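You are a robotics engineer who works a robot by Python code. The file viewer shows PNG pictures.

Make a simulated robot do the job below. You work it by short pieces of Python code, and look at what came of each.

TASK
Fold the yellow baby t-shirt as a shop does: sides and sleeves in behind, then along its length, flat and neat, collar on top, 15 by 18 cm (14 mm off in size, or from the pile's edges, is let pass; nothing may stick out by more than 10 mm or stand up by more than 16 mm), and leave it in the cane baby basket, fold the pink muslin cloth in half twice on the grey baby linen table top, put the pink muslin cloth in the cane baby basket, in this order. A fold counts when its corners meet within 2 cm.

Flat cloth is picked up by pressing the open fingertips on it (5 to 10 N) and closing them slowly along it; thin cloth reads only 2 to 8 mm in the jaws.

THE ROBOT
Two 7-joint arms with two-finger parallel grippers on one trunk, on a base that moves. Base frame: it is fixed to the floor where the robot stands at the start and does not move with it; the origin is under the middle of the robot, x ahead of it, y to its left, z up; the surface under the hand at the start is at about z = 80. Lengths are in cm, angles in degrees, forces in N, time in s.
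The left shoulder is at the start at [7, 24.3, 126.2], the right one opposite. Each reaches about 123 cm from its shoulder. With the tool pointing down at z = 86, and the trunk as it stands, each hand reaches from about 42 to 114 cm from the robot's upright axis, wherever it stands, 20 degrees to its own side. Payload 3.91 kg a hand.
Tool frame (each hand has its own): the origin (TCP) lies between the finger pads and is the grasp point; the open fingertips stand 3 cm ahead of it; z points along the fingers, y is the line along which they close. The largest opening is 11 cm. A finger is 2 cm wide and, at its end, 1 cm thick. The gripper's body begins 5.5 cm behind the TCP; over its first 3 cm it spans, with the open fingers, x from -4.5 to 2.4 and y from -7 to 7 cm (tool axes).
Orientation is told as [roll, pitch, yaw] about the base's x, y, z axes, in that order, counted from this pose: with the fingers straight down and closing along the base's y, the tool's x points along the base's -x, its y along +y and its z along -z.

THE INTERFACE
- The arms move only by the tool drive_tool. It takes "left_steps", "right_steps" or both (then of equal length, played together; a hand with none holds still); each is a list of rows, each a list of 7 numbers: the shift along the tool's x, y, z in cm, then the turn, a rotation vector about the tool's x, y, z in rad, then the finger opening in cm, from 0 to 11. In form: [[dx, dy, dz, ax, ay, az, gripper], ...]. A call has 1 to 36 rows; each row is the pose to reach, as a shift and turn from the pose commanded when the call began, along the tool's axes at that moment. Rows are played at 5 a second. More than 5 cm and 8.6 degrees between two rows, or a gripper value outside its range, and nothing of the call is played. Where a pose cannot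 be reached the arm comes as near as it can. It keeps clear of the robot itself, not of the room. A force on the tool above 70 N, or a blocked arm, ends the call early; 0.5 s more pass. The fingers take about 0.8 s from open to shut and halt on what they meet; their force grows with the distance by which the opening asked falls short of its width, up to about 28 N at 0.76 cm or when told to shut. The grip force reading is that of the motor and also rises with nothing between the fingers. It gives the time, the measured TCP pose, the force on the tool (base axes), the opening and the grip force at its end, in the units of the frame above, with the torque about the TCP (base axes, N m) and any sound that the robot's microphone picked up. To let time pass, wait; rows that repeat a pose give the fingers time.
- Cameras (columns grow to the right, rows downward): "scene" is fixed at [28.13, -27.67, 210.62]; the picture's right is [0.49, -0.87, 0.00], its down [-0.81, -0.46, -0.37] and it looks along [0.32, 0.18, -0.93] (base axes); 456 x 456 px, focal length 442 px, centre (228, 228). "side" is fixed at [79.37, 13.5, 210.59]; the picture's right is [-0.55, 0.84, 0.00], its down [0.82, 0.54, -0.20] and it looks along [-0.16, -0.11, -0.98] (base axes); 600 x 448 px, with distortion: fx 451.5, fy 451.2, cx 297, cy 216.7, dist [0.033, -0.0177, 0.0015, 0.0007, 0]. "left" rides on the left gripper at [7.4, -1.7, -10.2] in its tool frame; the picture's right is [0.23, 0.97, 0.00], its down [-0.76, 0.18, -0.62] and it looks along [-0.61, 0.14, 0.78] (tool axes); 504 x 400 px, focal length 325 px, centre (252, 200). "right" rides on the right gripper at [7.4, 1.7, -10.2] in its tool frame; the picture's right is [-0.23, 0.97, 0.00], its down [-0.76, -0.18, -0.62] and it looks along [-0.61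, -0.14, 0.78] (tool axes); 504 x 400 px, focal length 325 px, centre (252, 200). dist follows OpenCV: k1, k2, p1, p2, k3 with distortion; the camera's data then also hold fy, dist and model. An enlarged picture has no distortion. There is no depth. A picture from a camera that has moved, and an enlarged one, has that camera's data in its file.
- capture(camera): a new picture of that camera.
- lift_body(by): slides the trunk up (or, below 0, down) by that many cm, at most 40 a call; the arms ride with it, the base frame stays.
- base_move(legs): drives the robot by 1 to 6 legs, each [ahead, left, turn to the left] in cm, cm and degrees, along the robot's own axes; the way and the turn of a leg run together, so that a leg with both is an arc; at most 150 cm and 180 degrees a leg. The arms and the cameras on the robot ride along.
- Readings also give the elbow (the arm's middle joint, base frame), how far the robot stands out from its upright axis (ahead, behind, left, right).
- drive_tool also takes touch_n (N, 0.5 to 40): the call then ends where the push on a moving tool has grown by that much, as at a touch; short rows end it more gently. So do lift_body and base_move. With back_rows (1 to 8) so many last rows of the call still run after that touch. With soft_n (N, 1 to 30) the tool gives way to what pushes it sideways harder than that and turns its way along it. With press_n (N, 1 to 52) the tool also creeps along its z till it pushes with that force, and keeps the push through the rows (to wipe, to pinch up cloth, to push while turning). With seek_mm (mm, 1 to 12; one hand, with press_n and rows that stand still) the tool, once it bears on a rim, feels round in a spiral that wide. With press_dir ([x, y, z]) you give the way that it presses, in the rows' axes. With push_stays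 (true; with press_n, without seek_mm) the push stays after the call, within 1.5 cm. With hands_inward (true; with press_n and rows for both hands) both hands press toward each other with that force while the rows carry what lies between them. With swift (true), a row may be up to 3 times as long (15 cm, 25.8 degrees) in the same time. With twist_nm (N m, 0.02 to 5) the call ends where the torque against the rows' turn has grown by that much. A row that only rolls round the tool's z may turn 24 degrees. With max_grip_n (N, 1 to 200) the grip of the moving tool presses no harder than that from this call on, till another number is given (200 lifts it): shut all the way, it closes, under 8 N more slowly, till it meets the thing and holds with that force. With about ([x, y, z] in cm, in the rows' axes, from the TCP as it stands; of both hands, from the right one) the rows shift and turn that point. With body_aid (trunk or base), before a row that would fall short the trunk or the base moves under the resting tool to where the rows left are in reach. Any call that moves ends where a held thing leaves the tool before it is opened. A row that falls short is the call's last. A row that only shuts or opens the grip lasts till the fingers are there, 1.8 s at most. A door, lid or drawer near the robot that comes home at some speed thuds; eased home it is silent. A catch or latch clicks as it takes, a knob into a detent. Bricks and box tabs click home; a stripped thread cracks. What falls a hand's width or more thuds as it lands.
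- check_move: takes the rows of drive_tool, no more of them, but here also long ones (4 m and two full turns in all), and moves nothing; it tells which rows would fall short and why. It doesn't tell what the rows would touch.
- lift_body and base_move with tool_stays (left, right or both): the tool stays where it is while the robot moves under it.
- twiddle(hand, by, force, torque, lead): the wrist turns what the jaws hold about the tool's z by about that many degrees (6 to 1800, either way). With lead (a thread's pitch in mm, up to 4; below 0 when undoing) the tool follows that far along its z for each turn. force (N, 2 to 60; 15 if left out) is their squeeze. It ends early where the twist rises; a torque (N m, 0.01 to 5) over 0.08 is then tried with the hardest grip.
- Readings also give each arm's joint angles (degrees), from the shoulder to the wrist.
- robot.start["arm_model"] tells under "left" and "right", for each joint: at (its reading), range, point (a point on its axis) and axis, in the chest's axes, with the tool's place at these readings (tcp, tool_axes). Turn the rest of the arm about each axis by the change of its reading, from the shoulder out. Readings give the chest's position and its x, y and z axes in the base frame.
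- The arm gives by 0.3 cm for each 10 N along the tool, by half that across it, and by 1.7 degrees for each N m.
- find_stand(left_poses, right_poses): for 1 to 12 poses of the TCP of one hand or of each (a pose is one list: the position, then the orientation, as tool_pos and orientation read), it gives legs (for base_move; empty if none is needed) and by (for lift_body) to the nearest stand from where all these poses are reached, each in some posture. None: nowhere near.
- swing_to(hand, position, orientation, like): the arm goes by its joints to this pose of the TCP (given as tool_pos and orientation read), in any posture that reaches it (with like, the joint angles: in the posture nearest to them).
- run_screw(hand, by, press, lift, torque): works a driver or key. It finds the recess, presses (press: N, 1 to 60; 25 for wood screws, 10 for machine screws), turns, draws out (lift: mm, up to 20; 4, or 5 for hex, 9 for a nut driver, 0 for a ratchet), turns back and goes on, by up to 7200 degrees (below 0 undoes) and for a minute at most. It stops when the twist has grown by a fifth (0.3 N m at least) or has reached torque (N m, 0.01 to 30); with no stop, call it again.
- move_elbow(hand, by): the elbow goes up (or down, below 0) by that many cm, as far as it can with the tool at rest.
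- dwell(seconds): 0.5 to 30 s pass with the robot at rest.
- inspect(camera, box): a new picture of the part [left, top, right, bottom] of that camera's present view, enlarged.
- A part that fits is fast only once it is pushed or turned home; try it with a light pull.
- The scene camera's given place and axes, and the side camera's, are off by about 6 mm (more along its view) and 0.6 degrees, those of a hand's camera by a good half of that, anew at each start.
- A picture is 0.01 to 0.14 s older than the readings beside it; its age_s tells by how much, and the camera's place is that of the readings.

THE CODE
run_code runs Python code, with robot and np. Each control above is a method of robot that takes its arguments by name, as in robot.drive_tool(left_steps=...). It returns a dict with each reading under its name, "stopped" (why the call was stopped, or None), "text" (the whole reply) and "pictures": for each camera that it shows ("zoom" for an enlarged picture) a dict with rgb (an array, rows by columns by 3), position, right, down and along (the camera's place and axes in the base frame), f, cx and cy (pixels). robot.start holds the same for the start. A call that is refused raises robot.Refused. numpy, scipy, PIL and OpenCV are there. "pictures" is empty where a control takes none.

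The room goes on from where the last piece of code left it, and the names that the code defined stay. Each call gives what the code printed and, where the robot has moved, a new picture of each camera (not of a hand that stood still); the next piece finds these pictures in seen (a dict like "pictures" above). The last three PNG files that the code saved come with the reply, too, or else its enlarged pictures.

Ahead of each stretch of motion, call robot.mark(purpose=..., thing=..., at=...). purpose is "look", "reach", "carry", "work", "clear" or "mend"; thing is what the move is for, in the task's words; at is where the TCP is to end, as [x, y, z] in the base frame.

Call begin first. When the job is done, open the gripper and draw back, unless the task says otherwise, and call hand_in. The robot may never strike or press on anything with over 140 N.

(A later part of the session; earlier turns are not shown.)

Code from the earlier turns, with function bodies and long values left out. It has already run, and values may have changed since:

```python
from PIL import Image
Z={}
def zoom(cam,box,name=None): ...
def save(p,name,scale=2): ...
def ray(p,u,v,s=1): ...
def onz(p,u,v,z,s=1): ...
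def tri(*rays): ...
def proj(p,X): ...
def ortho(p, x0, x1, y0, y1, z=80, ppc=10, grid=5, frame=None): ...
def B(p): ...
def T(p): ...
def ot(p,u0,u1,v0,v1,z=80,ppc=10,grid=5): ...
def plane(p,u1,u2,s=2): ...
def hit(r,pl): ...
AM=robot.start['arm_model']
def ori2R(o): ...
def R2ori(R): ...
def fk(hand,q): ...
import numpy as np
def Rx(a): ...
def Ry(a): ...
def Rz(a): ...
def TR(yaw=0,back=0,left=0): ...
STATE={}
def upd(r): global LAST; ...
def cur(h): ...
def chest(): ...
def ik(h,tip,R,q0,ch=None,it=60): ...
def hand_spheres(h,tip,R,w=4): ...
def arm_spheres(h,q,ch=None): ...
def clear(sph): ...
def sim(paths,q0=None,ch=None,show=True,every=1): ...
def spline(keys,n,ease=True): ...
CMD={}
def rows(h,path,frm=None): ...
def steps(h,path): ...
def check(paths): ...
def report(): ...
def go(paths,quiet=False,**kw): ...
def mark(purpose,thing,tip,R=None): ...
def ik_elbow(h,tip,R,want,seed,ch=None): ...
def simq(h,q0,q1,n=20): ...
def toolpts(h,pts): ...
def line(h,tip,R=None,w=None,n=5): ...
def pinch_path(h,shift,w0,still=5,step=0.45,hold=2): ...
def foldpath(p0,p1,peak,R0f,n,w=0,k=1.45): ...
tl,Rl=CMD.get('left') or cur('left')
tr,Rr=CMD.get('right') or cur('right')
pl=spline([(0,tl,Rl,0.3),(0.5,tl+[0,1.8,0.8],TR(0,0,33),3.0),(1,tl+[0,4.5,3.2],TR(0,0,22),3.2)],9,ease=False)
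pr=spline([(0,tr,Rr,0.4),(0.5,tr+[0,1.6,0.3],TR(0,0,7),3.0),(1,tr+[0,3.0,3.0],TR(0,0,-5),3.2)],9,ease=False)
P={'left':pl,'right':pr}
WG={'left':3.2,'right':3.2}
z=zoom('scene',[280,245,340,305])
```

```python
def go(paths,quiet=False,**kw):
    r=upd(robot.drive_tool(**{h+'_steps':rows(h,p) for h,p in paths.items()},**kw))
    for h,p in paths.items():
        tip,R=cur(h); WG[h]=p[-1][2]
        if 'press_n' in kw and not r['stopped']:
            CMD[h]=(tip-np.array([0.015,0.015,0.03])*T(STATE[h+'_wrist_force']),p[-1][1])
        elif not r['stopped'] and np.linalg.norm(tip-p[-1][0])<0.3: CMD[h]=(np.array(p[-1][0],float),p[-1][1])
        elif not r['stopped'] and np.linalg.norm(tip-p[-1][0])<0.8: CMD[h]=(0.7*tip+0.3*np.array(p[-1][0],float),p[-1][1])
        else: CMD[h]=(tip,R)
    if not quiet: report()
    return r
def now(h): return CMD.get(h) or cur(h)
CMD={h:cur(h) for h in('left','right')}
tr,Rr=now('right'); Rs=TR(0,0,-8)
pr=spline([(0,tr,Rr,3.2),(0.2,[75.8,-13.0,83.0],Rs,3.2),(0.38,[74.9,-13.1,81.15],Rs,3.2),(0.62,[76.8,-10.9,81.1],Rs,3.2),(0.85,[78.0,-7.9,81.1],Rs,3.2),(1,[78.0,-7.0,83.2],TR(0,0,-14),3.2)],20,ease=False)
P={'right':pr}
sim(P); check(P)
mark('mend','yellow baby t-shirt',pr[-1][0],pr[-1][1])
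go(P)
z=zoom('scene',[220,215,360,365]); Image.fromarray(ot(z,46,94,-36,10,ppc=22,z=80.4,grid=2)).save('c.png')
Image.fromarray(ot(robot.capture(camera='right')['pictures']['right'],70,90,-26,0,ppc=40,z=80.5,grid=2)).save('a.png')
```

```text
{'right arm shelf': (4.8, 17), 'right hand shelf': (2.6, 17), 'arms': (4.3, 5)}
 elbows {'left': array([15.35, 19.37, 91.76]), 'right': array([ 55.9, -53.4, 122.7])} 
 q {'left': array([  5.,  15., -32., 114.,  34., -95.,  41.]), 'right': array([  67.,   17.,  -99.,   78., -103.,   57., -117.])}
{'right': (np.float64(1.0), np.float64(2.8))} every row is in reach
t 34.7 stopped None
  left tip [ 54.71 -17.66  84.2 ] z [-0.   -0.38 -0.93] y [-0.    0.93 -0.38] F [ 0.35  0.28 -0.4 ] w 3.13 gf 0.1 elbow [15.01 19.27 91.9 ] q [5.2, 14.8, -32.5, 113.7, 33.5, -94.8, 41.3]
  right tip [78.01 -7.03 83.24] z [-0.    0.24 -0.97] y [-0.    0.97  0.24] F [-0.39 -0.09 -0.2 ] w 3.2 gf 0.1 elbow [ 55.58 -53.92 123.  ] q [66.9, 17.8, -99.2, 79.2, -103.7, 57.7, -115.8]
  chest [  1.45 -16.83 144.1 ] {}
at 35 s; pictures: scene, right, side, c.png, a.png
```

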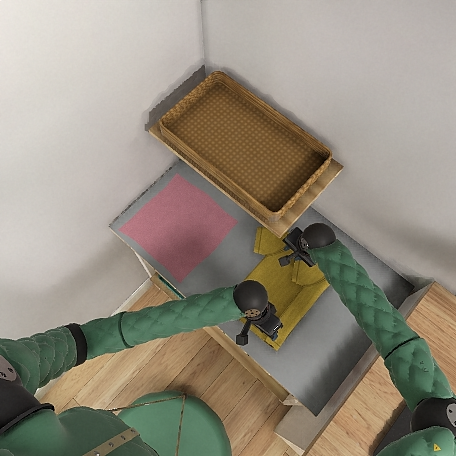

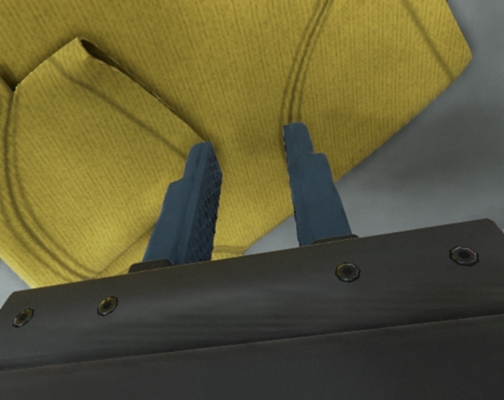

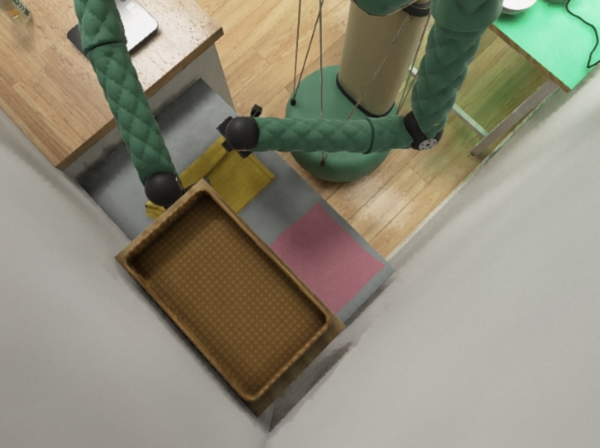

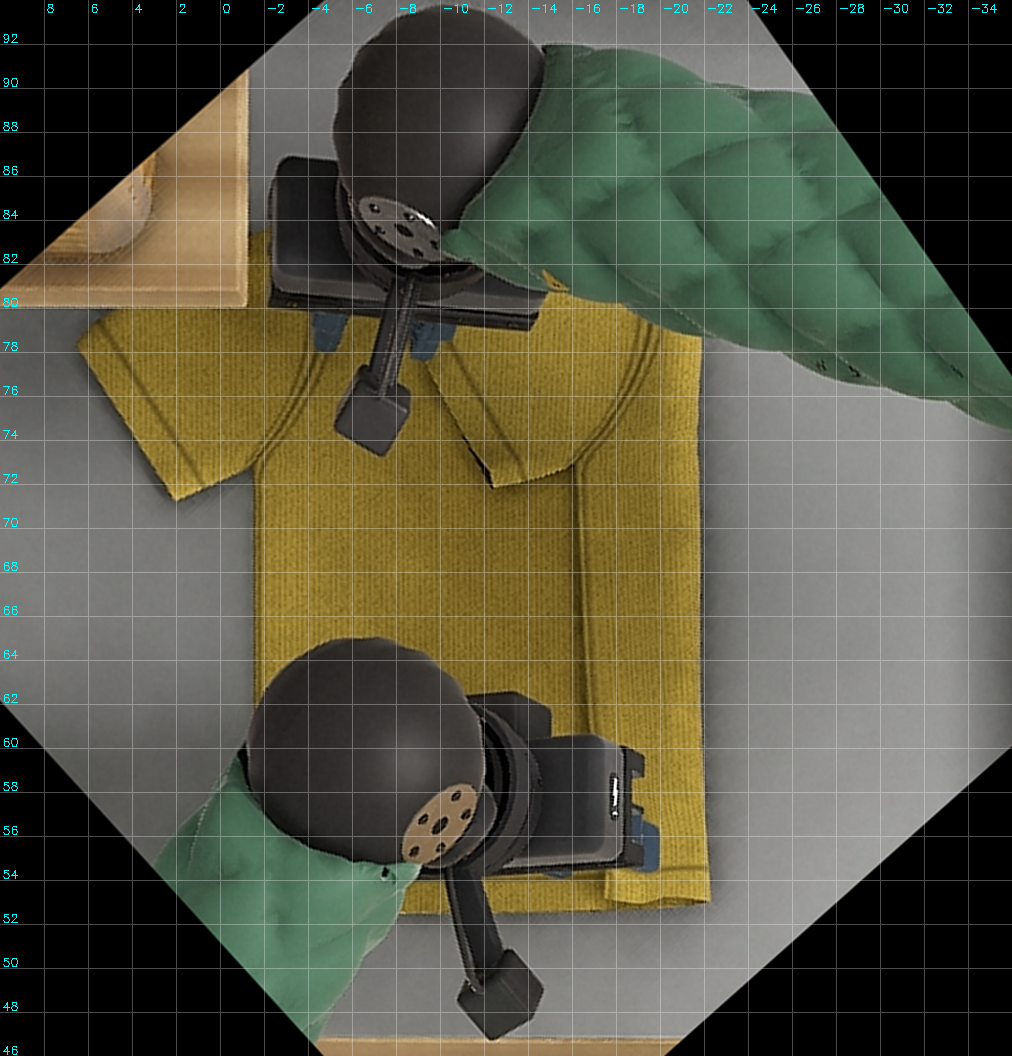

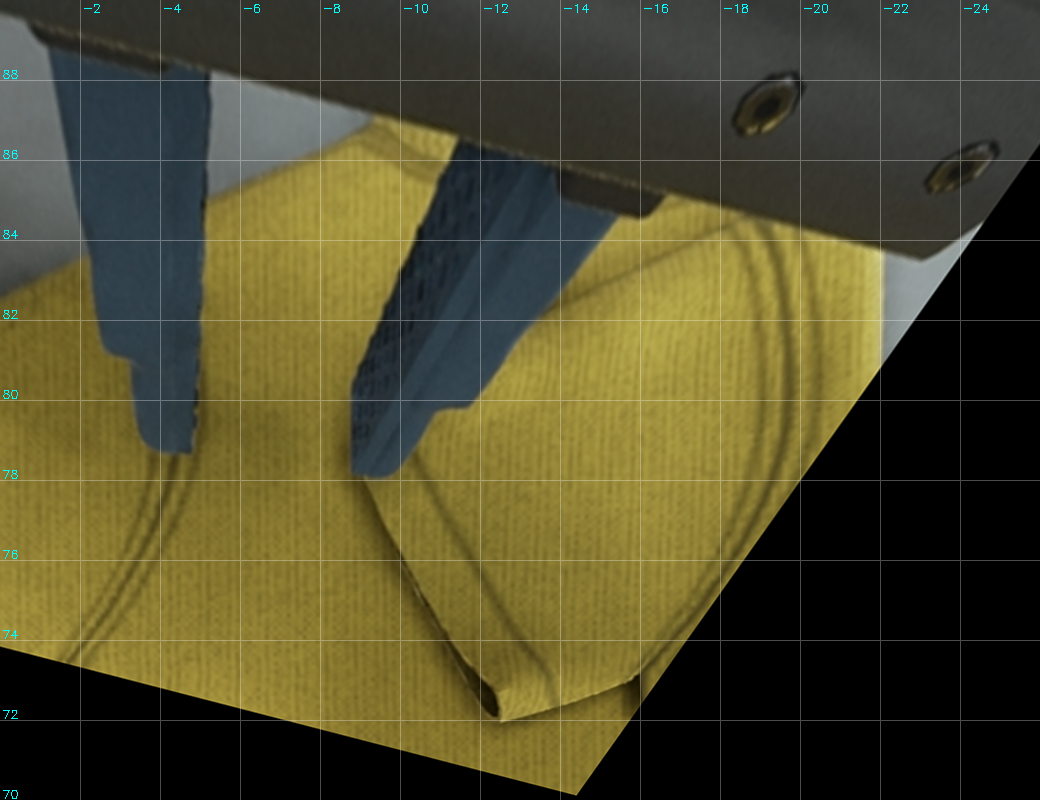

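```python
tl,Rl=now('left'); tr,Rr=now('right')
BL,BR=38,18
pl=spline([(0,tl,Rl,3.2),(0.3,[56,-3,87],TR(0,10,17),3.0),(0.65,[66,6.5,86.5],TR(0,30,6),2.6),(1,[78.2,4.5,83.6],TR(0,BL,0),2.6)],18)
pr=spline([(0,tr,Rr,3.2),(0.3,[73,-14,86.5],TR(0,4,-12),3.1),(0.65,[59,-12,86.5],TR(0,13,-6),3.0),(1,[55.1,-3.3,83.5],TR(0,BR,0),2.8)],18)
P={'left':pl,'right':pr}
q=sim(P); check(P)
gl=spline([(0,)+pl[-1],(1,[79,3.3,80.8],TR(0,BL,0),0)],4); gr=spline([(0,)+pr[-1],(1,[55.1,-4.5,80.5],TR(0,BR,0),0)],4)
q=sim({'left':gl,'right':gr},q0=q)
fl=foldpath([79,3.3,80.8],[79,-16.1,81.5],8.4,lambda t:TR(0,BL-8*t**3,-15*np.sin(np.pi*t*0.85)),16)
fr=foldpath([55.1,-4.5,80.5],[55.1,-8.5,81.5],1.9,lambda t:TR(0,BR,-33*t),16)
q=sim({'left':fl,'right':fr},q0=q)
PP={'left':pl[1::2]+gl[1::2]+fl,'right':pr[1::2]+gr[1::2]+fr}
check(PP)
```

```text
{'left arm wallL': (2.3, 9), 'left hand shelf': (4.2, 17), 'right hand shelf': (3.6, 0), 'arms': (2.2, 17)}
 elbows {'left': array([20.67, 27.8 , 95.54]), 'right': array([ 54.94, -50.6 , 119.41])} 
 q {'left': array([ 12.,  24., -27., 101.,   7., -67.,  32.]), 'right': array([  64.,   14., -109.,  107., -141.,   79.,  -74.])}
{'left': (np.float64(3.0), np.float64(5.4)), 'right': (np.float64(3.7), np.float64(2.5))} every row is in reach
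{'left hand shelf': (4.6, 0), 'left hand table': (4.4, 3), 'arms': (2.2, 0)}
 elbows {'left': array([21.09, 26.31, 95.06]), 'right': array([ 54.14, -51.31, 118.2 ])} 
 q {'left': array([ 12.,  22., -28.,  98.,   6., -64.,  32.]), 'right': array([  62.,   15., -111.,  105., -143.,   77.,  -74.])}
{'left arm shelf': (3.5, 7), 'left hand shelf': (0.5, 6), 'left hand rimF': (4.0, 5), 'left hand rimR': (4.0, 5), 'left hand table': (5.3, 0), 'right hand table': (5.2, 15), 'arms': (-1.8, 12)}
 elbows {'left': array([28.22, 11.4 , 94.14]), 'right': array([ 45.9 , -66.97, 115.91])} 
 q {'left': array([ 19.,   6., -38.,  90.,  -6., -81.,  36.]), 'right': array([  55.,   33., -105.,  112., -159.,   44.,  -69.])}
{'left': (np.float64(5.8), np.float64(10.4)), 'right': (np.float64(7.0), np.float64(4.9))} every row is in reach
at 35 s; pictures: scene, side
```

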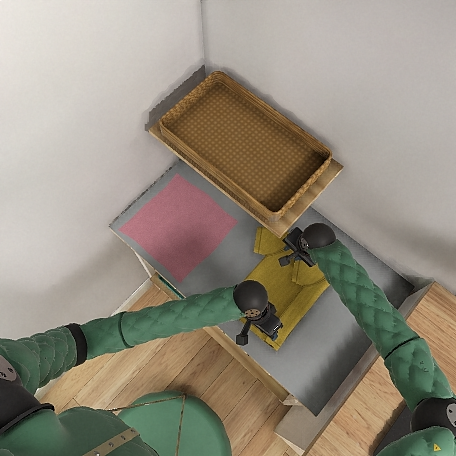

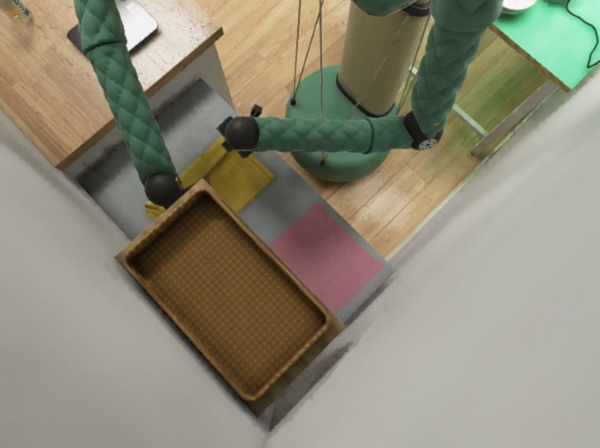

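```python
_AM={h:(np.array(AM[h]['point']),np.array(AM[h]['axis'])/np.linalg.norm(AM[h]['axis'],axis=1)[:,None],np.array(AM[h]['at']),np.array(AM[h]['tcp']),np.array(AM[h]['tool_axes']).T) for h in AM}
def fk(hand,q):
    Pn,An,at,tc,ta=_AM[hand]; R=np.eye(3); t=np.zeros(3); pts=np.empty((7,3)); axs=np.empty((7,3)); d=np.radians(np.asarray(q)-at); sn=np.sin(d); cs=1-np.cos(d); I=np.eye(3)
    for i in range(7):
        p=R@Pn[i]+t; a=R@An[i]; pts[i]=p; axs[i]=a
        K=np.array([[0,-a[2],a[1]],[a[2],0,-a[0]],[-a[1],a[0],0]]); Ri=I+sn[i]*K+cs[i]*K@K
        R=Ri@R; t=Ri@(t-p)+p
    return pts,axs,R@tc+t,R@ta
def evalp(paths,q0):
    q={h:np.array(q0[h],float) for h in q0}; n=len(paths['left']); res=[]
    for i in range(n):
        sp={}; c={}
        for h in('left','right'):
            tip,R,w=paths[h][i]; q[h],e=ik(h,np.array(tip),R,q[h],it=25)
            a,el=arm_spheres(h,q[h]); hs=hand_spheres(h,np.array(tip),R,w); sp[h]=a+hs
            cl=clear(sp[h]); cl['table']+=2; k=min(cl,key=cl.get); c[h+' '+k]=cl[k]
            rng=np.array(AM[h]['range']); c[h+' lim']=min((q[h]-rng[:,0]).min(),(rng[:,1]-q[h]).min())/2+1.5-3*e
        A=np.array([p for p,r in sp['left']]); Bq=np.array([p for p,r in sp['right']])
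        c['arms']=float((np.linalg.norm(A[:,None]-Bq[None],axis=2)-np.array([r for p,r in sp['left']])[:,None]-np.array([r for p,r in sp['right']])[None]).min())
        res.append(c)
    return res,q
qs={h:STATE[h+'_joint angles'] for h in('left','right')}
import itertools,time
def mk(x,n=8):
    BL0,BL1,BL2,l1,l2,BR0,BR1,r2=x
    fl=[([79,3.3,80.8],TR(0,BL0,0),0)]+foldpath([79,3.3,80.8],[79,-16.1,81.5],8.0,lambda t:TR(0,np.interp(t,[0,.4,1],[BL0,BL1,BL2]),np.interp(t,[0,.45,1],[0,l1,l2])),n)
    fr=[([55.1,-4.5,80.5],TR(0,BR0,0),0)]+foldpath([55.1,-4.5,80.5],[55.1,-8.5,81.5],1.9,lambda t:TR(0,BR0+(BR1-BR0)*t,r2*t),n)
    return {'left':fl,'right':fr}
q00={'left':[12,22,-28,98,6,-64,32],'right':[62,15,-111,105,-143,77,-74]}
t0=time.time()
for x in [(38,45,20,-10,0,25,25,-25),(38,45,25,-10,0,30,30,-20),(38,45,15,-12,0,30,30,-30),(38,45,20,-5,10,30,30,-30),(38,48,25,0,10,30,30,-30),(38,45,20,-8,0,35,35,-20)]:
    res,q=evalp(mk(x),q00); print(x,q['right'].round(0))
    print('   ',[ (min(c,key=c.get),round(min(c.values()),1)) for c in res])
print(time.time()-t0)
```

```text
(38, 45, 20, -10, 0, 25, 25, -25) [  45.   31.  -94.  113. -164.   59.  -78.]
    [('arms', 3.5), ('arms', 3.1), ('arms', 2.2), ('arms', 1.0), ('arms', -0.1), ('arms', -0.4), ('arms', -0.8), ('arms', -0.5), ('right lim', np.float64(-0.3))]
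(38, 45, 25, -10, 0, 30, 30, -20) [  83.   10. -139.  113. -164.   58.  -30.]
    [('arms', 4.0), ('arms', 3.6), ('arms', 2.5), ('arms', 1.0), ('arms', 0.1), ('arms', -1.0), ('arms', -1.5), ('arms', -1.4), ('right lim', np.float64(-4.2))]
(38, 45, 15, -12, 0, 30, 30, -30) [   3.   22.  -46.  113. -164.   59. -122.]
    [('arms', 4.0), ('arms', 3.7), ('arms', 2.8), ('arms', 1.4), ('arms', 0.9), ('right lim', np.float64(-1.9)), ('right lim', np.float64(-7.2)), ('right lim', np.float64(-9.3)), ('right lim', np.float64(-8.6))]
(38, 45, 20, -5, 10, 30, 30, -30) [   3.   22.  -46.  113. -164.   59. -122.]
    [('arms', 4.0), ('arms', 3.9), ('arms', 3.4), ('arms', 2.4), ('left shelf', 1.0), ('right lim', np.float64(-1.9)), ('right lim', np.float64(-7.2)), ('right lim', np.float64(-9.3)), ('right lim', np.float64(-8.6))]
(38, 48, 25, 0, 10, 30, 30, -30) [   3.   22.  -46.  113. -164.   59. -122.]
    [('arms', 4.0), ('arms', 4.1), ('arms', 3.6), ('right lim', np.float64(2.5)), ('right lim', np.float64(1.5)), ('right lim', np.float64(-1.9)), ('right lim', np.float64(-7.2)), ('right lim', np.float64(-9.3)), ('right lim', np.float64(-8.6))]
(38, 45, 20, -8, 0, 35, 35, -20) [  87.   -0. -147.  113. -164.   62.  -16.]
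    [('right lim', np.float64(2.5)), ('right lim', np.float64(2.1)), ('right lim', np.float64(1.6)), ('right lim', np.float64(1.5)), ('arms', 1.1), ('arms', 0.1), ('arms', -0.1), ('right lim', np.float64(-3.3)), ('right lim', np.float64(-5.7))]
0.29661989212036133
at 35 s; pictures: none, as the robot has not moved
```

```python
tl,Rl=now('left'); tr,Rr=now('right')
def mk2(x,n=8):
    y0,y1,y2,b0,b1,b2,l1,l2,BL,ll=x
    ar=spline([(0,tr,Rr,3),(1,[78.7,4.4,81],TR(y0,b0,0),3)],4,ease=False); al=spline([(0,tl,Rl,3),(1,[55.2,-3.2,81],TR(0,BL,0),3)],4,ease=False)
    fr=foldpath([78.7,3.3,80.8],[78.5,-16.1,81.5],8.0,lambda t:TR(np.interp(t,[0,.45,1],[y0,y1,y2]),np.interp(t,[0,.45,1],[b0,b1,b2]),np.interp(t,[0,.45,1],[0,l1,l2])),n)
    fl=foldpath([55.2,-4.5,80.5],[55.2,-8.5,81.5],1.9,lambda t:TR(0,BL,ll*t),n)
    return {'left':al+fl,'right':ar+fr}
for x in [(30,20,0,35,25,0,-15,-25,25,-33),(20,10,0,30,15,0,-22,-30,25,-33),(15,10,0,25,10,0,-28,-35,25,-33),(0,0,0,25,10,0,-28,-35,25,-33),(30,15,0,28,12,0,-25,-35,20,-33),(0,0,0,15,10,0,-30,-35,20,-33)]:
    res,q=evalp(mk2(x),qs); print(x,q['right'].round(0),q['left'].round(0))
    print('   ',[ (min(c,key=c.get),round(float(min(c.values())),1)) for c in res])
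```

```text
(30, 20, 0, 35, 25, 0, -15, -25, 25, -33) [  67.   27. -102.   81.  -91.   44. -130.] [   9.   18.  -54.  110.  -23. -109.   39.]
    [('right shelf', 1.0), ('right shelf', 1.1), ('right shelf', 1.3), ('right shelf', 2.8), ('right shelf', 1.9), ('right shelf', 0.5), ('right shelf', 0.2), ('right shelf', 3.0), ('right shelf', 6.4), ('left lim', 6.4), ('left lim', 5.4), ('left lim', 4.7)]
(20, 10, 0, 30, 15, 0, -22, -30, 25, -33) [  64.   29.  -99.   80.  -87.   42. -136.] [   9.   18.  -54.  110.  -23. -109.   39.]
    [('right shelf', 0.6), ('right shelf', 0.4), ('right shelf', 0.2), ('right shelf', 0.7), ('right shelf', 0.1), ('right shelf', -0.8), ('right shelf', -0.6), ('right shelf', 3.1), ('right shelf', 7.6), ('left lim', 6.4), ('left lim', 5.4), ('left lim', 4.7)]
(15, 10, 0, 25, 10, 0, -28, -35, 25, -33) [  62.   30.  -96.   80.  -83.   40. -142.] [   9.   18.  -54.  110.  -23. -109.   39.]
    [('right shelf', 0.4), ('right shelf', -0.2), ('right shelf', -0.6), ('right shelf', -0.8), ('right shelf', -0.9), ('right shelf', -1.4), ('right shelf', 0.6), ('right shelf', 4.3), ('left lim', 7.9), ('left lim', 6.4), ('left lim', 5.4), ('left lim', 4.7)]
(0, 0, 0, 25, 10, 0, -28, -35, 25, -33) [  61.   30.  -95.   80.  -84.   41. -142.] [   9.   18.  -54.  110.  -23. -109.   39.]
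    [('right shelf', 0.2), ('right shelf', -0.8), ('right shelf', -1.8), ('right shelf', -1.0), ('right shelf', -2.1), ('right shelf', -2.1), ('right shelf', -0.4), ('right shelf', 4.4), ('left lim', 7.9), ('left lim', 6.4), ('left lim', 5.4), ('left lim', 4.7)]
(30, 15, 0, 28, 12, 0, -25, -35, 20, -33) [  61.   30.  -96.   80.  -83.   40. -142.] [  12.   18.  -55.  109.  -17. -113.   41.]
    [('right shelf', 0.8), ('right shelf', 0.6), ('right shelf', 0.2), ('right shelf', 0.4), ('right shelf', -0.1), ('right shelf', -0.8), ('right shelf', 0.7), ('right shelf', 3.7), ('left lim', 5.7), ('left lim', 4.3), ('left lim', 3.2), ('left lim', 2.5)]
(0, 0, 0, 15, 10, 0, -30, -35, 20, -33) [  60.   30.  -94.   80.  -84.   42. -142.] [  12.   18.  -55.  109.  -17. -113.   41.]
    [('right shelf', 0.1), ('right shelf', -1.1), ('right shelf', -2.4), ('right shelf', -3.3), ('right shelf', -2.9), ('right shelf', -2.2), ('right shelf', 0.2), ('right shelf', 4.8), ('left lim', 5.7), ('left lim', 4.3), ('left lim', 3.2), ('left lim', 2.5)]
at 35 s; pictures: none, as the robot has not moved
```

```python
def mk2(x,n=10):
    y0,y1,y2,b0,b1,b2,l1,l2,BL,ll=x
    ar=spline([(0,tr,Rr,3),(.5,[77.5,-2,83.2],TR(y0*.7,b0*.75,-10),3),(1,[78.9,4.4,81],TR(y0,b0,0),3)],6,ease=False); al=spline([(0,tl,Rl,3),(1,[55.2,-3.2,81],TR(0,BL,0),3)],6,ease=False)
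    fr=foldpath([78.9,3.3,80.8],[78.5,-16.1,81.5],8.0,lambda t:TR(np.interp(t,[0,.3,1],[y0,y1,y2]),np.interp(t,[0,.3,1],[b0,b1,b2]),np.interp(t,[0,.3,1],[0,l1,l2])),n)
    fl=foldpath([55.2,-4.5,80.5],[55.2,-8.5,81.5],1.9,lambda t:TR(0,BL,ll*t),n)
    return {'left':al+fl,'right':ar+fr}
for x in [(30,25,0,42,42,10,-15,-25,25,-33),(25,20,0,42,42,10,-20,-25,25,-33),(35,30,0,40,40,10,-18,-25,25,-33),(30,30,0,40,45,10,-12,-25,25,-33),(20,20,0,42,45,10,-15,-25,25,-33)]:
    res,q=evalp(mk2(x),qs); print(x,q['right'].round(0),q['left'].round(0))
    print('   ',[ (min(c,key=c.get),round(float(min(c.values())),1)) for c in res])
z=zoom('side',[185,165,225,200]); save(z,'a.png')
```

```text
(30, 25, 0, 42, 42, 10, -15, -25, 25, -33) [  46.   29.  -73.   86. -120.   55. -126.] [   9.   18.  -54.  110.  -23. -109.   39.]
    [('right shelf', 2.6), ('right shelf', 3.1), ('arms', 3.6), ('arms', 3.8), ('right lim', 3.4), ('right lim', 3.4), ('right lim', 2.4), ('right lim', 1.0), ('right lim', -0.2), ('right lim', 2.9), ('right shelf', 4.3), ('right shelf', 6.7), ('left lim', 7.0), ('left lim', 6.0), ('left lim', 5.2), ('left lim', 4.7)]
(25, 20, 0, 42, 42, 10, -20, -25, 25, -33) [  49.   29.  -77.   86. -119.   53. -124.] [   9.   18.  -54.  110.  -23. -109.   39.]
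    [('right shelf', 2.3), ('right shelf', 2.7), ('arms', 3.3), ('arms', 3.3), ('right lim', 3.0), ('right lim', 2.9), ('right lim', 1.7), ('right lim', -0.6), ('right lim', -3.7), ('right lim', 1.9), ('right shelf', 4.5), ('right shelf', 7.1), ('left lim', 7.0), ('left lim', 6.0), ('left lim', 5.2), ('left lim', 4.7)]
(35, 30, 0, 40, 40, 10, -18, -25, 25, -33) [  68.   29. -106.   86. -108.   37. -114.] [   9.   18.  -54.  110.  -23. -109.   39.]
    [('right shelf', 2.7), ('right shelf', 3.2), ('right shelf', 3.8), ('right shelf', 4.3), ('right shelf', 4.9), ('right shelf', 4.7), ('right lim', 4.7), ('right lim', 3.2), ('right lim', 1.5), ('right lim', 3.7), ('right shelf', 4.7), ('right shelf', 7.2), ('left lim', 7.0), ('left lim', 6.0), ('left lim', 5.2), ('left lim', 4.7)]
(30, 30, 0, 40, 45, 10, -12, -25, 25, -33) [  36.   25.  -58.   86. -127.   64. -132.] [   9.   18.  -54.  110.  -23. -109.   39.]
    [('right shelf', 2.5), ('right shelf', 2.8), ('right shelf', 3.5), ('right shelf', 4.2), ('right shelf', 4.8), ('right shelf', 4.7), ('right lim', 3.6), ('right lim', 1.5), ('right cabstuff', -0.3), ('right cabstuff', -0.2), ('right cabstuff', 1.0), ('right cabstuff', 1.6), ('right cabstuff', 1.9), ('right cabstuff', 2.0), ('right cabstuff', 1.9), ('right cabstuff', 1.8)]
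(20, 20, 0, 42, 45, 10, -15, -25, 25, -33) [  58.   30.  -92.   86. -113.   45. -119.] [   9.   18.  -54.  110.  -23. -109.   39.]
    [('right shelf', 2.1), ('right shelf', 2.3), ('arms', 3.1), ('arms', 2.9), ('right lim', 2.8), ('right lim', 2.7), ('right lim', 1.5), ('right lim', 0.3), ('right lim', -6.9), ('right lim', -1.3), ('right shelf', 4.2), ('right shelf', 6.6), ('left lim', 7.0), ('left lim', 6.0), ('left lim', 5.2), ('left lim', 4.7)]
at 35 s; pictures: a.png
```

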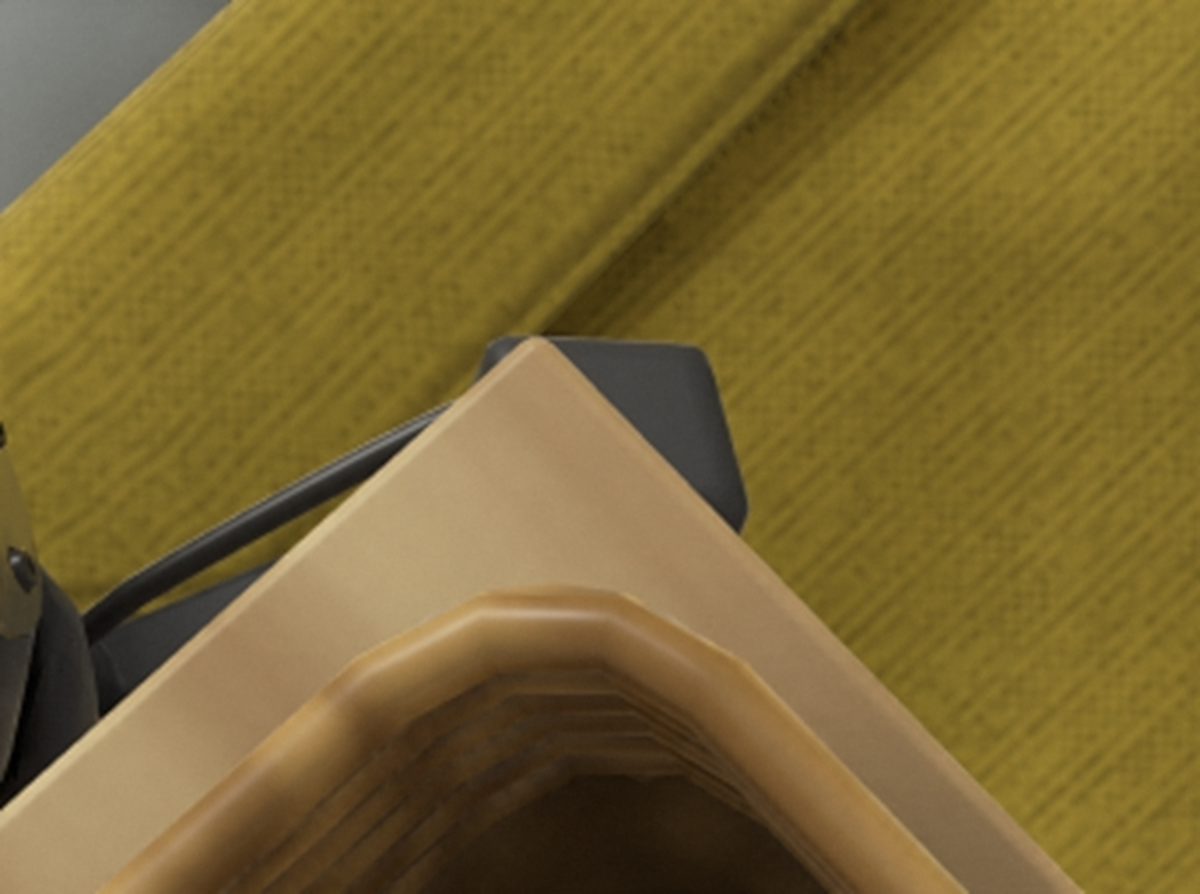

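```python
x=(38,35,0,39,37,10,-17,-25,25,-33)
res,q=evalp(mk2(x),qs); print([ (min(c,key=c.get),round(float(min(c.values())),1)) for c in res])
RS=TR(38,39,0); RH=TR(0,25,0)
pr=spline([(0,tr,Rr,3.2),(.5,[78.0,-2,83.3],TR(24,28,-11),2.8),(1,[79.2,4.9,82.8],RS,2.5)],14)
pl=spline([(0,tl,Rl,3.2),(.5,[54.8,-9,85],TR(0,15,10),3.0),(1,[55.5,-3.1,83.0],RH,2.7)],14)
P={'left':pl,'right':pr}
sim(P); check(P)
mark('reach','yellow baby t-shirt',pr[-1][0],pr[-1][1])
go(P)
pl_=robot.capture(camera='left')['pictures']['left']; pr_=robot.capture(camera='right')['pictures']['right']
Image.fromarray(np.hstack([ot(pl_,48,64,-12,4,ppc=36,z=80.2,grid=2),ot(pr_,70,86,-4,12,ppc=36,z=80.2,grid=2)])).save('a.png')
z=zoom('scene',[220,215,360,365]); Image.fromarray(ot(z,46,94,-36,10,ppc=22,z=80.4,grid=2)).save('c.png')
```

```text
[('right shelf', 2.8), ('right shelf', 3.3), ('right shelf', 3.8), ('right shelf', 4.1), ('right shelf', 4.7), ('right shelf', 4.3), ('right shelf', 4.7), ('right shelf', 4.4), ('right lim', 5.1), ('right shelf', 5.4), ('right shelf', 4.6), ('right shelf', 7.1), ('left lim', 7.0), ('left lim', 6.0), ('left lim', 5.2), ('left lim', 4.7)]
{'left arm wallL': (5.3, 13), 'right arm shelf': (2.5, 13), 'right hand shelf': (2.7, 0), 'arms': (5.8, 1)}
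 elbows {'left': array([10.12, 30.71, 95.14]), 'right': array([ 56.73, -47.1 , 121.86])} 
 q {'left': array([ -0.,  28., -36., 121.,   5., -85.,  44.]), 'right': array([  67.,   10., -109.,   81., -150.,   41., -114.])}
{'left': (np.float64(1.3), np.float64(3.2)), 'right': (np.float64(1.1), np.float64(6.1))} every row is in reach
t 38.1 stopped None
  left tip [55.52 -2.98 82.94] z [ 0.42 -0.   -0.91] y [0.01 1.   0.  ] F [-1.05  0.59  0.6 ] w 2.74 gf 0.0 elbow [ 9.42 30.74 95.3 ] q [-0.8, 27.8, -36.1, 122.1, 4.3, -84.8, 43.2]
  right tip [79.17  4.92 82.77] z [ 0.49  0.39 -0.78] y [-0.62  0.79 -0.  ] F [ 0.51  0.01 -0.2 ] w 2.48 gf 0.1 elbow [ 56.51 -47.47 122.2 ] q [67.2, 10.7, -108.7, 82.3, -150.8, 42.0, -113.3]
  chest [  1.36 -16.61 144.15] {}
at 38 s; pictures: scene, right, left, side, a.png, c.png
```

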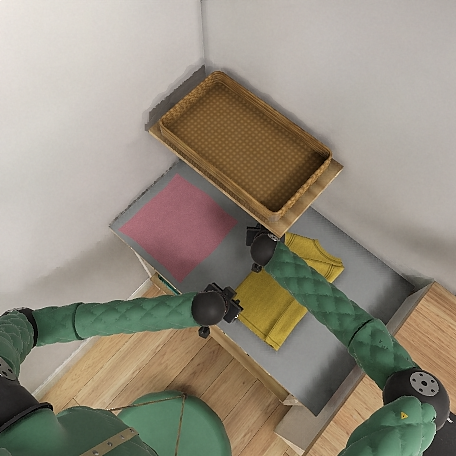

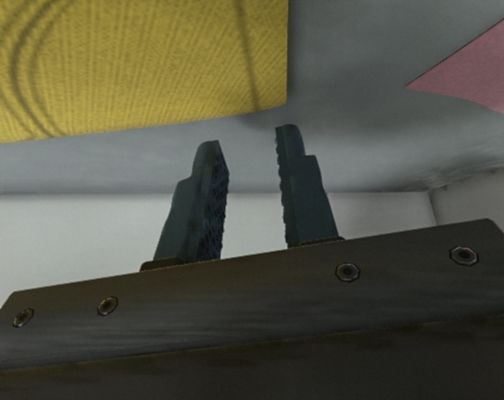

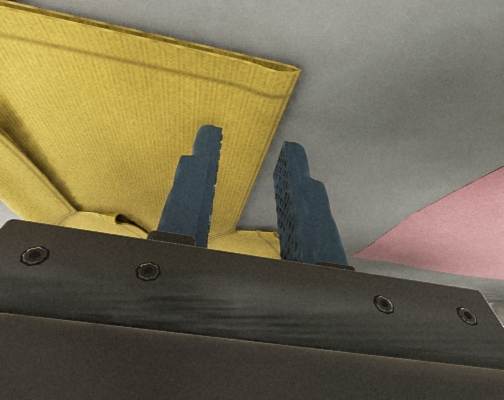

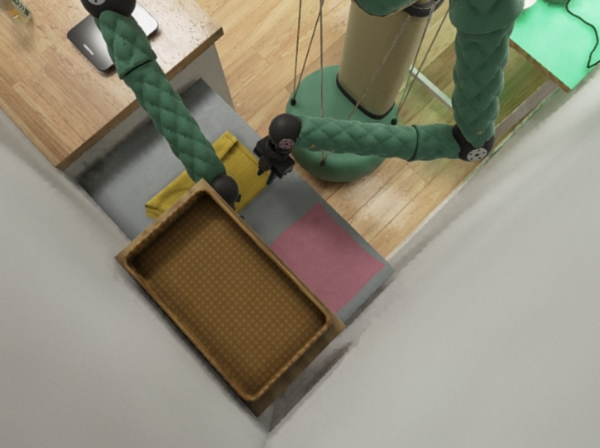

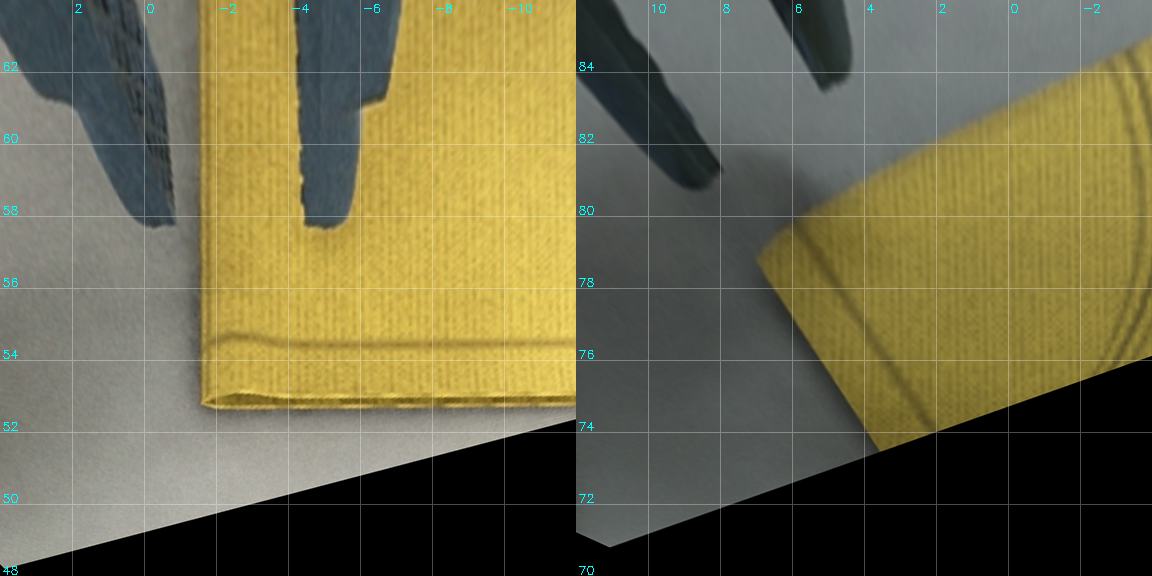

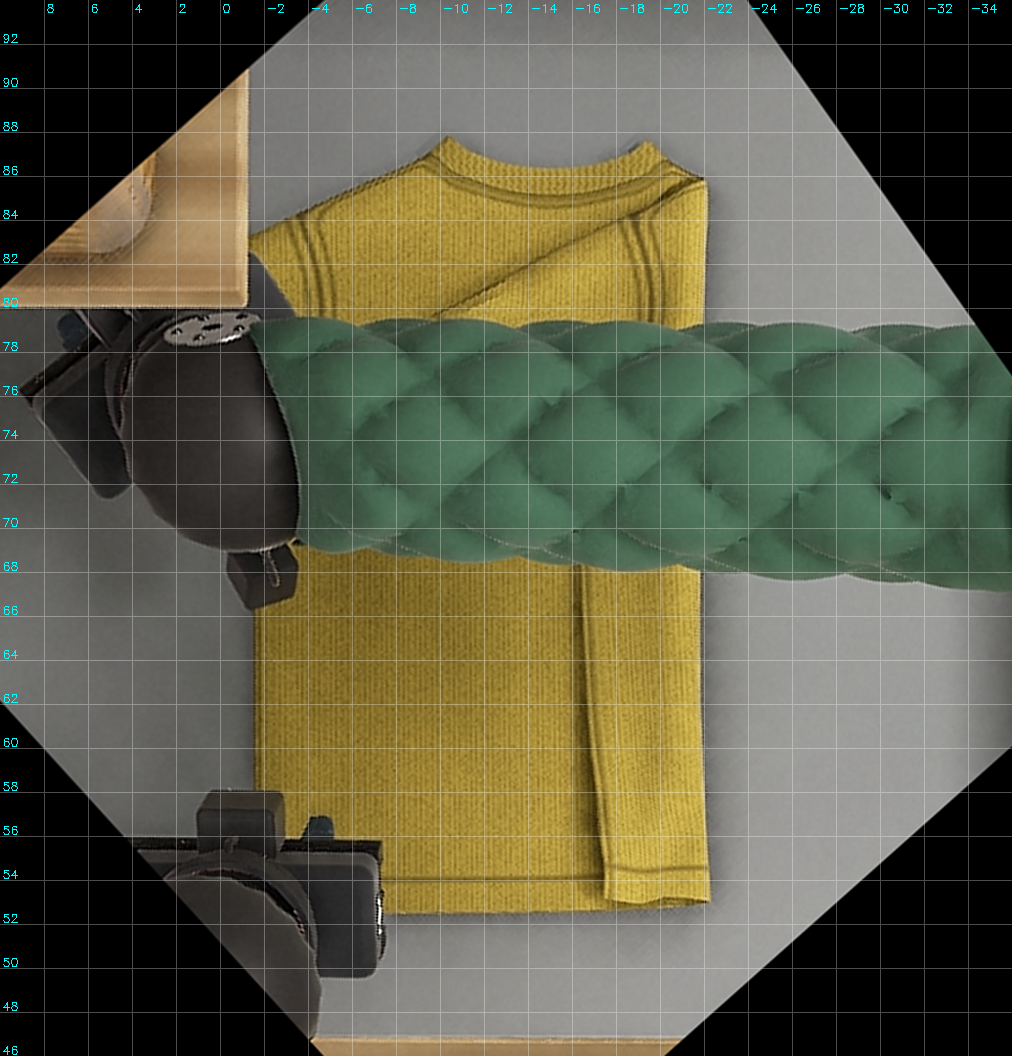

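```python
mark('reach','yellow baby t-shirt',[79.35,5.05,80.8],RS)
go({'left':line('left',[55.7,-3.25,81.0],n=4),'right':line('right',[79.35,5.05,81.25],n=4)},quiet=True)
pd=[float(np.sin(np.radians(32))),0,float(np.cos(np.radians(32)))]
def pinch_path(h,shift,w0,still=5,n=7,hold=3):
    t0,R=now(h); p=[(t0,R,w0)]*still
    for i in range(1,n+1): p.append((t0+np.array(shift)*i/n,R,w0*(1-i/n)))
    return p+[p[-1]]*hold
go({'left':pinch_path('left',[0,-1.25,0],2.7),'right':pinch_path('right',np.array([0.62,-0.79,0])*1.15,2.5)},press_n=7,press_dir=pd)
z=zoom('left',[170,70,350,200]); save(z,'a.png')
z=zoom('right',[160,50,360,200]); save(z,'b.png')
z=zoom('scene',[220,215,360,365]); Image.fromarray(ot(z,46,94,-36,10,ppc=22,z=80.4,grid=2)).save('c.png')
```

```text
t 43.0 stopped None
  left tip [55.62 -4.41 80.65] z [ 0.43 -0.   -0.9 ] y [ 0.  1. -0.] F [-0.71  2.3   7.3 ] w 0.22 gf 14.5 elbow [ 9.13 29.24 94.7 ] q [-1.1, 26.2, -37.0, 119.3, 2.8, -82.5, 43.5]
  right tip [80.14  4.23 80.85] z [ 0.5   0.39 -0.77] y [-0.62  0.79  0.01] F [-1.41  0.82  6.7 ] w 0.22 gf 21.5 elbow [ 55.96 -47.29 121.2 ] q [66.0, 10.5, -108.9, 79.5, -151.4, 39.2, -113.9]
  chest [  1.19 -16.61 144.15] {}
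at 43 s; pictures: scene, right, left, side, a.png, b.png, c.png
```

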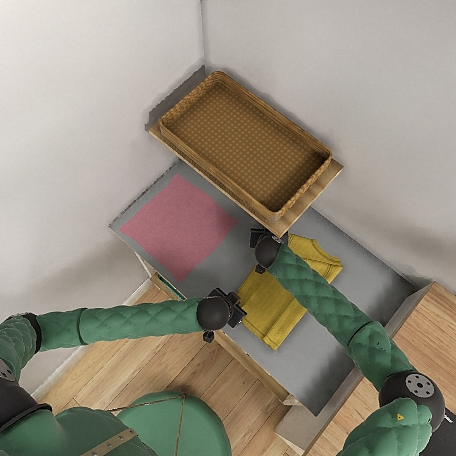

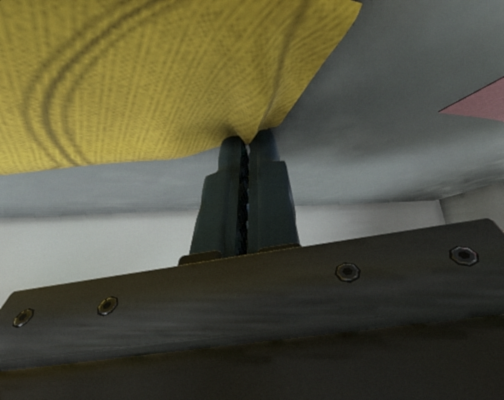

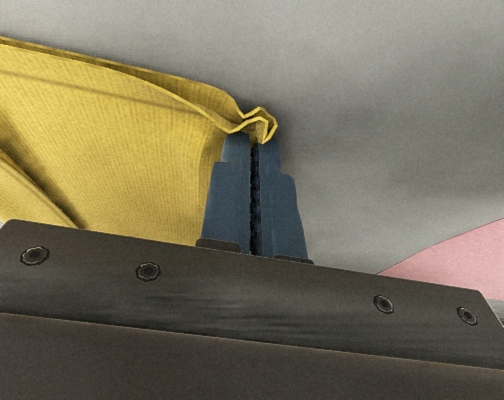

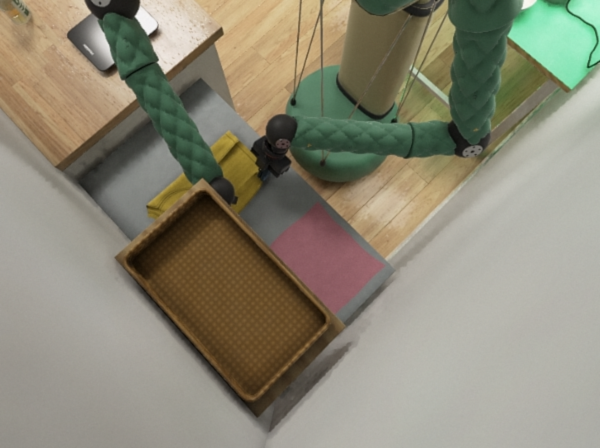

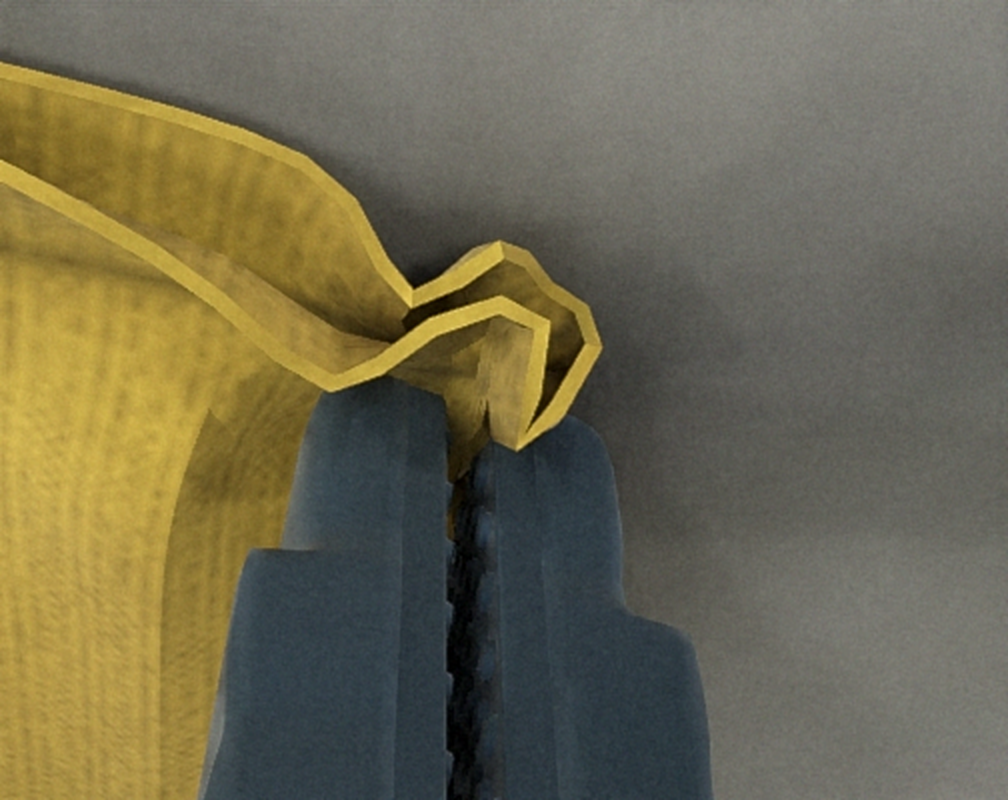

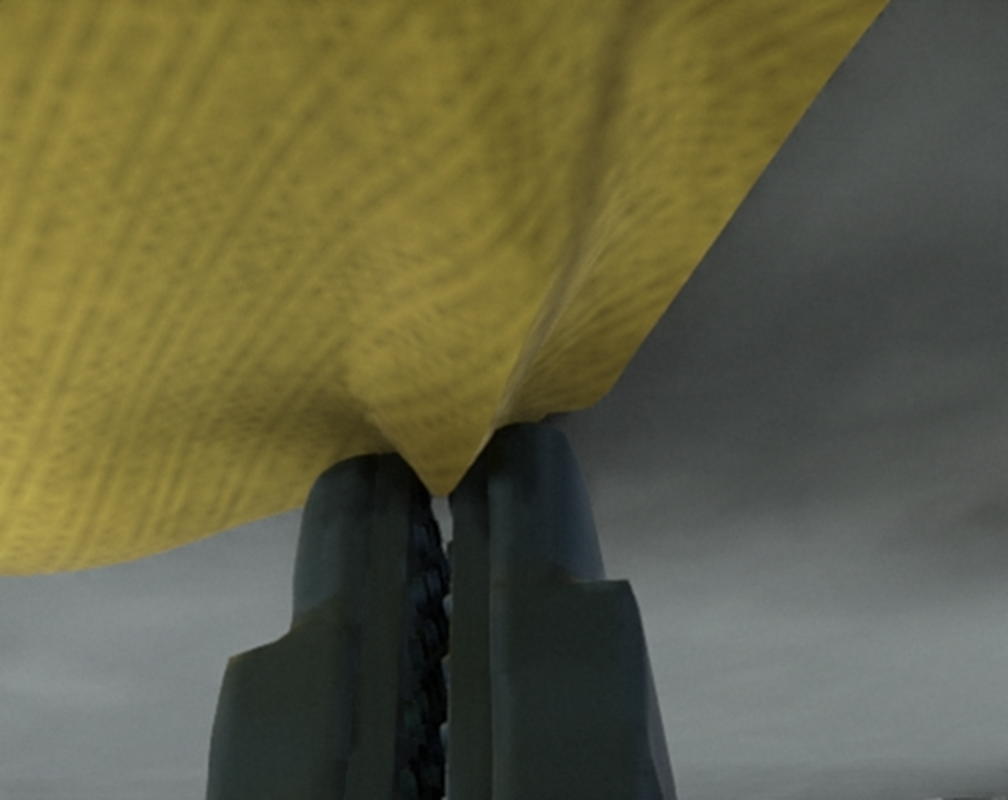

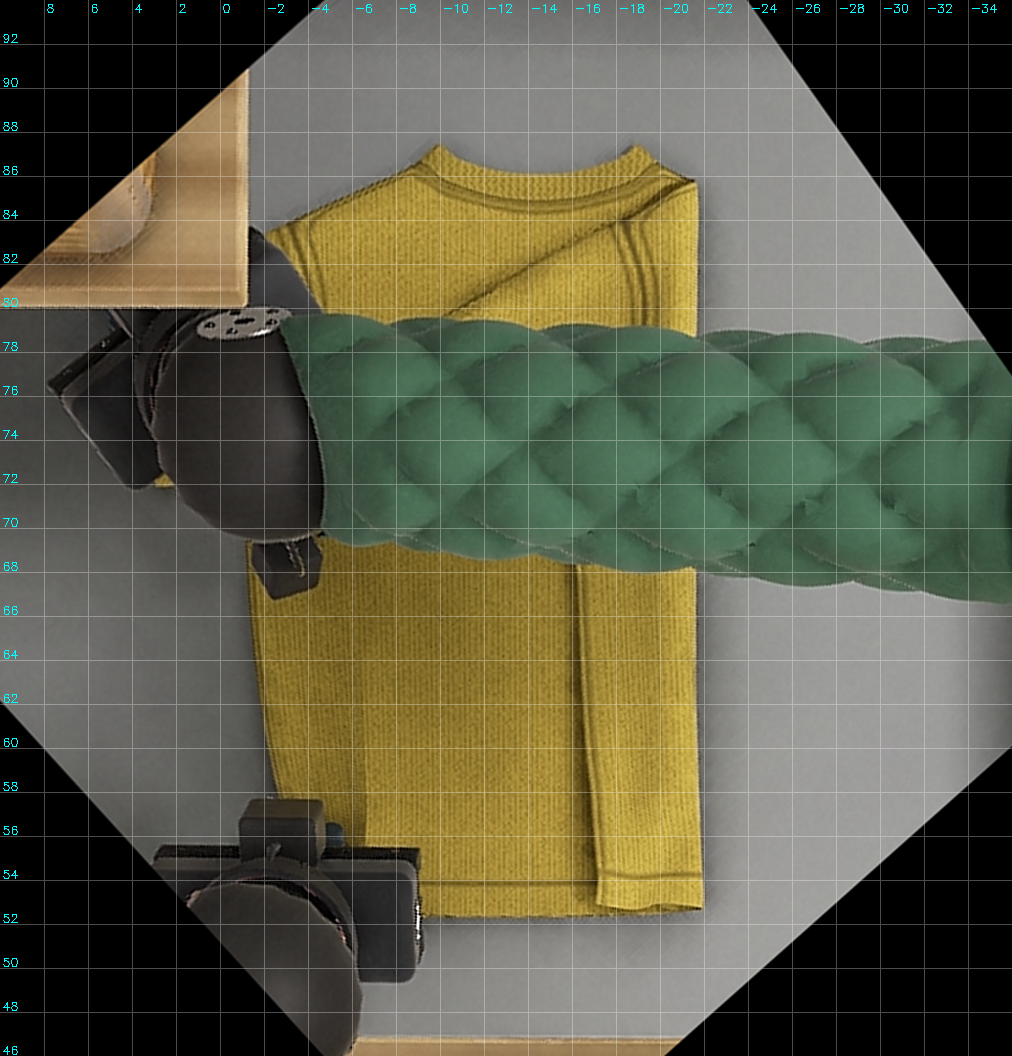

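```python
from scipy.interpolate import PchipInterpolator as PC
def prof(ts,vs): 
    f=PC(ts,vs); return lambda t: float(f(t))
fy,fb,fl_=prof([0,.3,1],[38,34,-10]),prof([0,.3,1],[39,36,10]),prof([0,.3,1],[0,-17,-25])
pr=foldpath(now('right')[0],[80.2,-16.25,81.5],8.3,lambda t:TR(fy(t),fb(t),fl_(t)),18)
pl=foldpath(now('left')[0],[55.6,-8.3,81.5],1.9,lambda t:TR(0,25,-33*t),18)
P={'left':pl,'right':pr}
sim(P); check(P)
```

```text
{'left hand table': (4.7, 17), 'right arm shelf': (4.2, 0), 'right hand shelf': (4.5, 3), 'right hand table': (4.5, 0)}
 elbows {'left': array([18.09, 21.85, 92.89]), 'right': array([ 52.87, -62.53, 124.36])} 
 q {'left': array([  10.,   18.,  -54.,  110.,  -22., -108.,   39.]), 'right': array([  67.,   28., -104.,   83., -106.,   39., -107.])}
{'left': (np.float64(0.6), np.float64(2.3)), 'right': (np.float64(2.2), np.float64(5.4))} every row is in reach
at 43 s; pictures: scene, side
```

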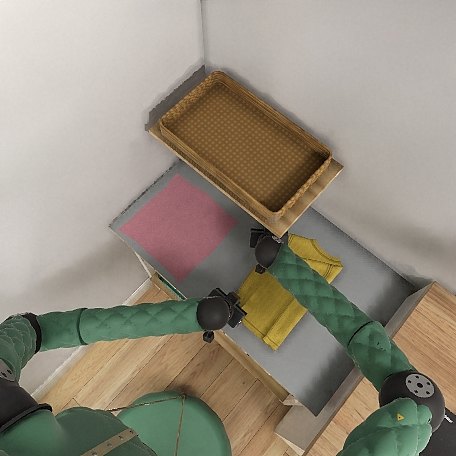

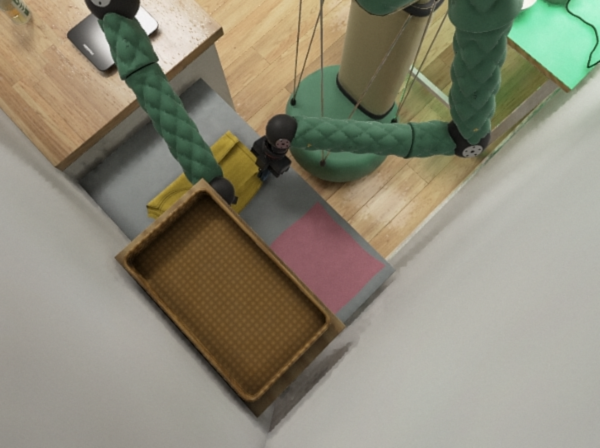

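```python
mark('work','yellow baby t-shirt',pr[-1][0],pr[-1][1])
go(P)
z=zoom('left',[170,50,350,200]); save(z,'a.png')
z=zoom('scene',[220,215,360,365]); Image.fromarray(ot(z,46,94,-36,10,ppc=22,z=80.4,grid=2)).save('c.png')
```

```text
t 47.8 stopped None
  left tip [55.66 -8.27 81.52] z [ 0.42  0.5  -0.76] y [0.   0.84 0.55] F [-1.47  0.19  1.1 ] w 0.22 gf 15.4 elbow [17.59 21.99 93.  ] q [9.1, 18.8, -53.7, 110.9, -22.9, -108.4, 38.7]
  right tip [ 80.18 -16.26  81.37] z [ 0.17  0.39 -0.91] y [0.17 0.89 0.42] F [ 0.4  -0.42  0.2 ] w 0.18 gf 20.0 elbow [ 52.59 -63.18 124.2 ] q [67.1, 28.1, -103.3, 84.6, -107.9, 39.8, -105.7]
  chest [  1.42 -16.95 144.13] {}
at 48 s; pictures: scene, right, left, side, a.png, c.png
```

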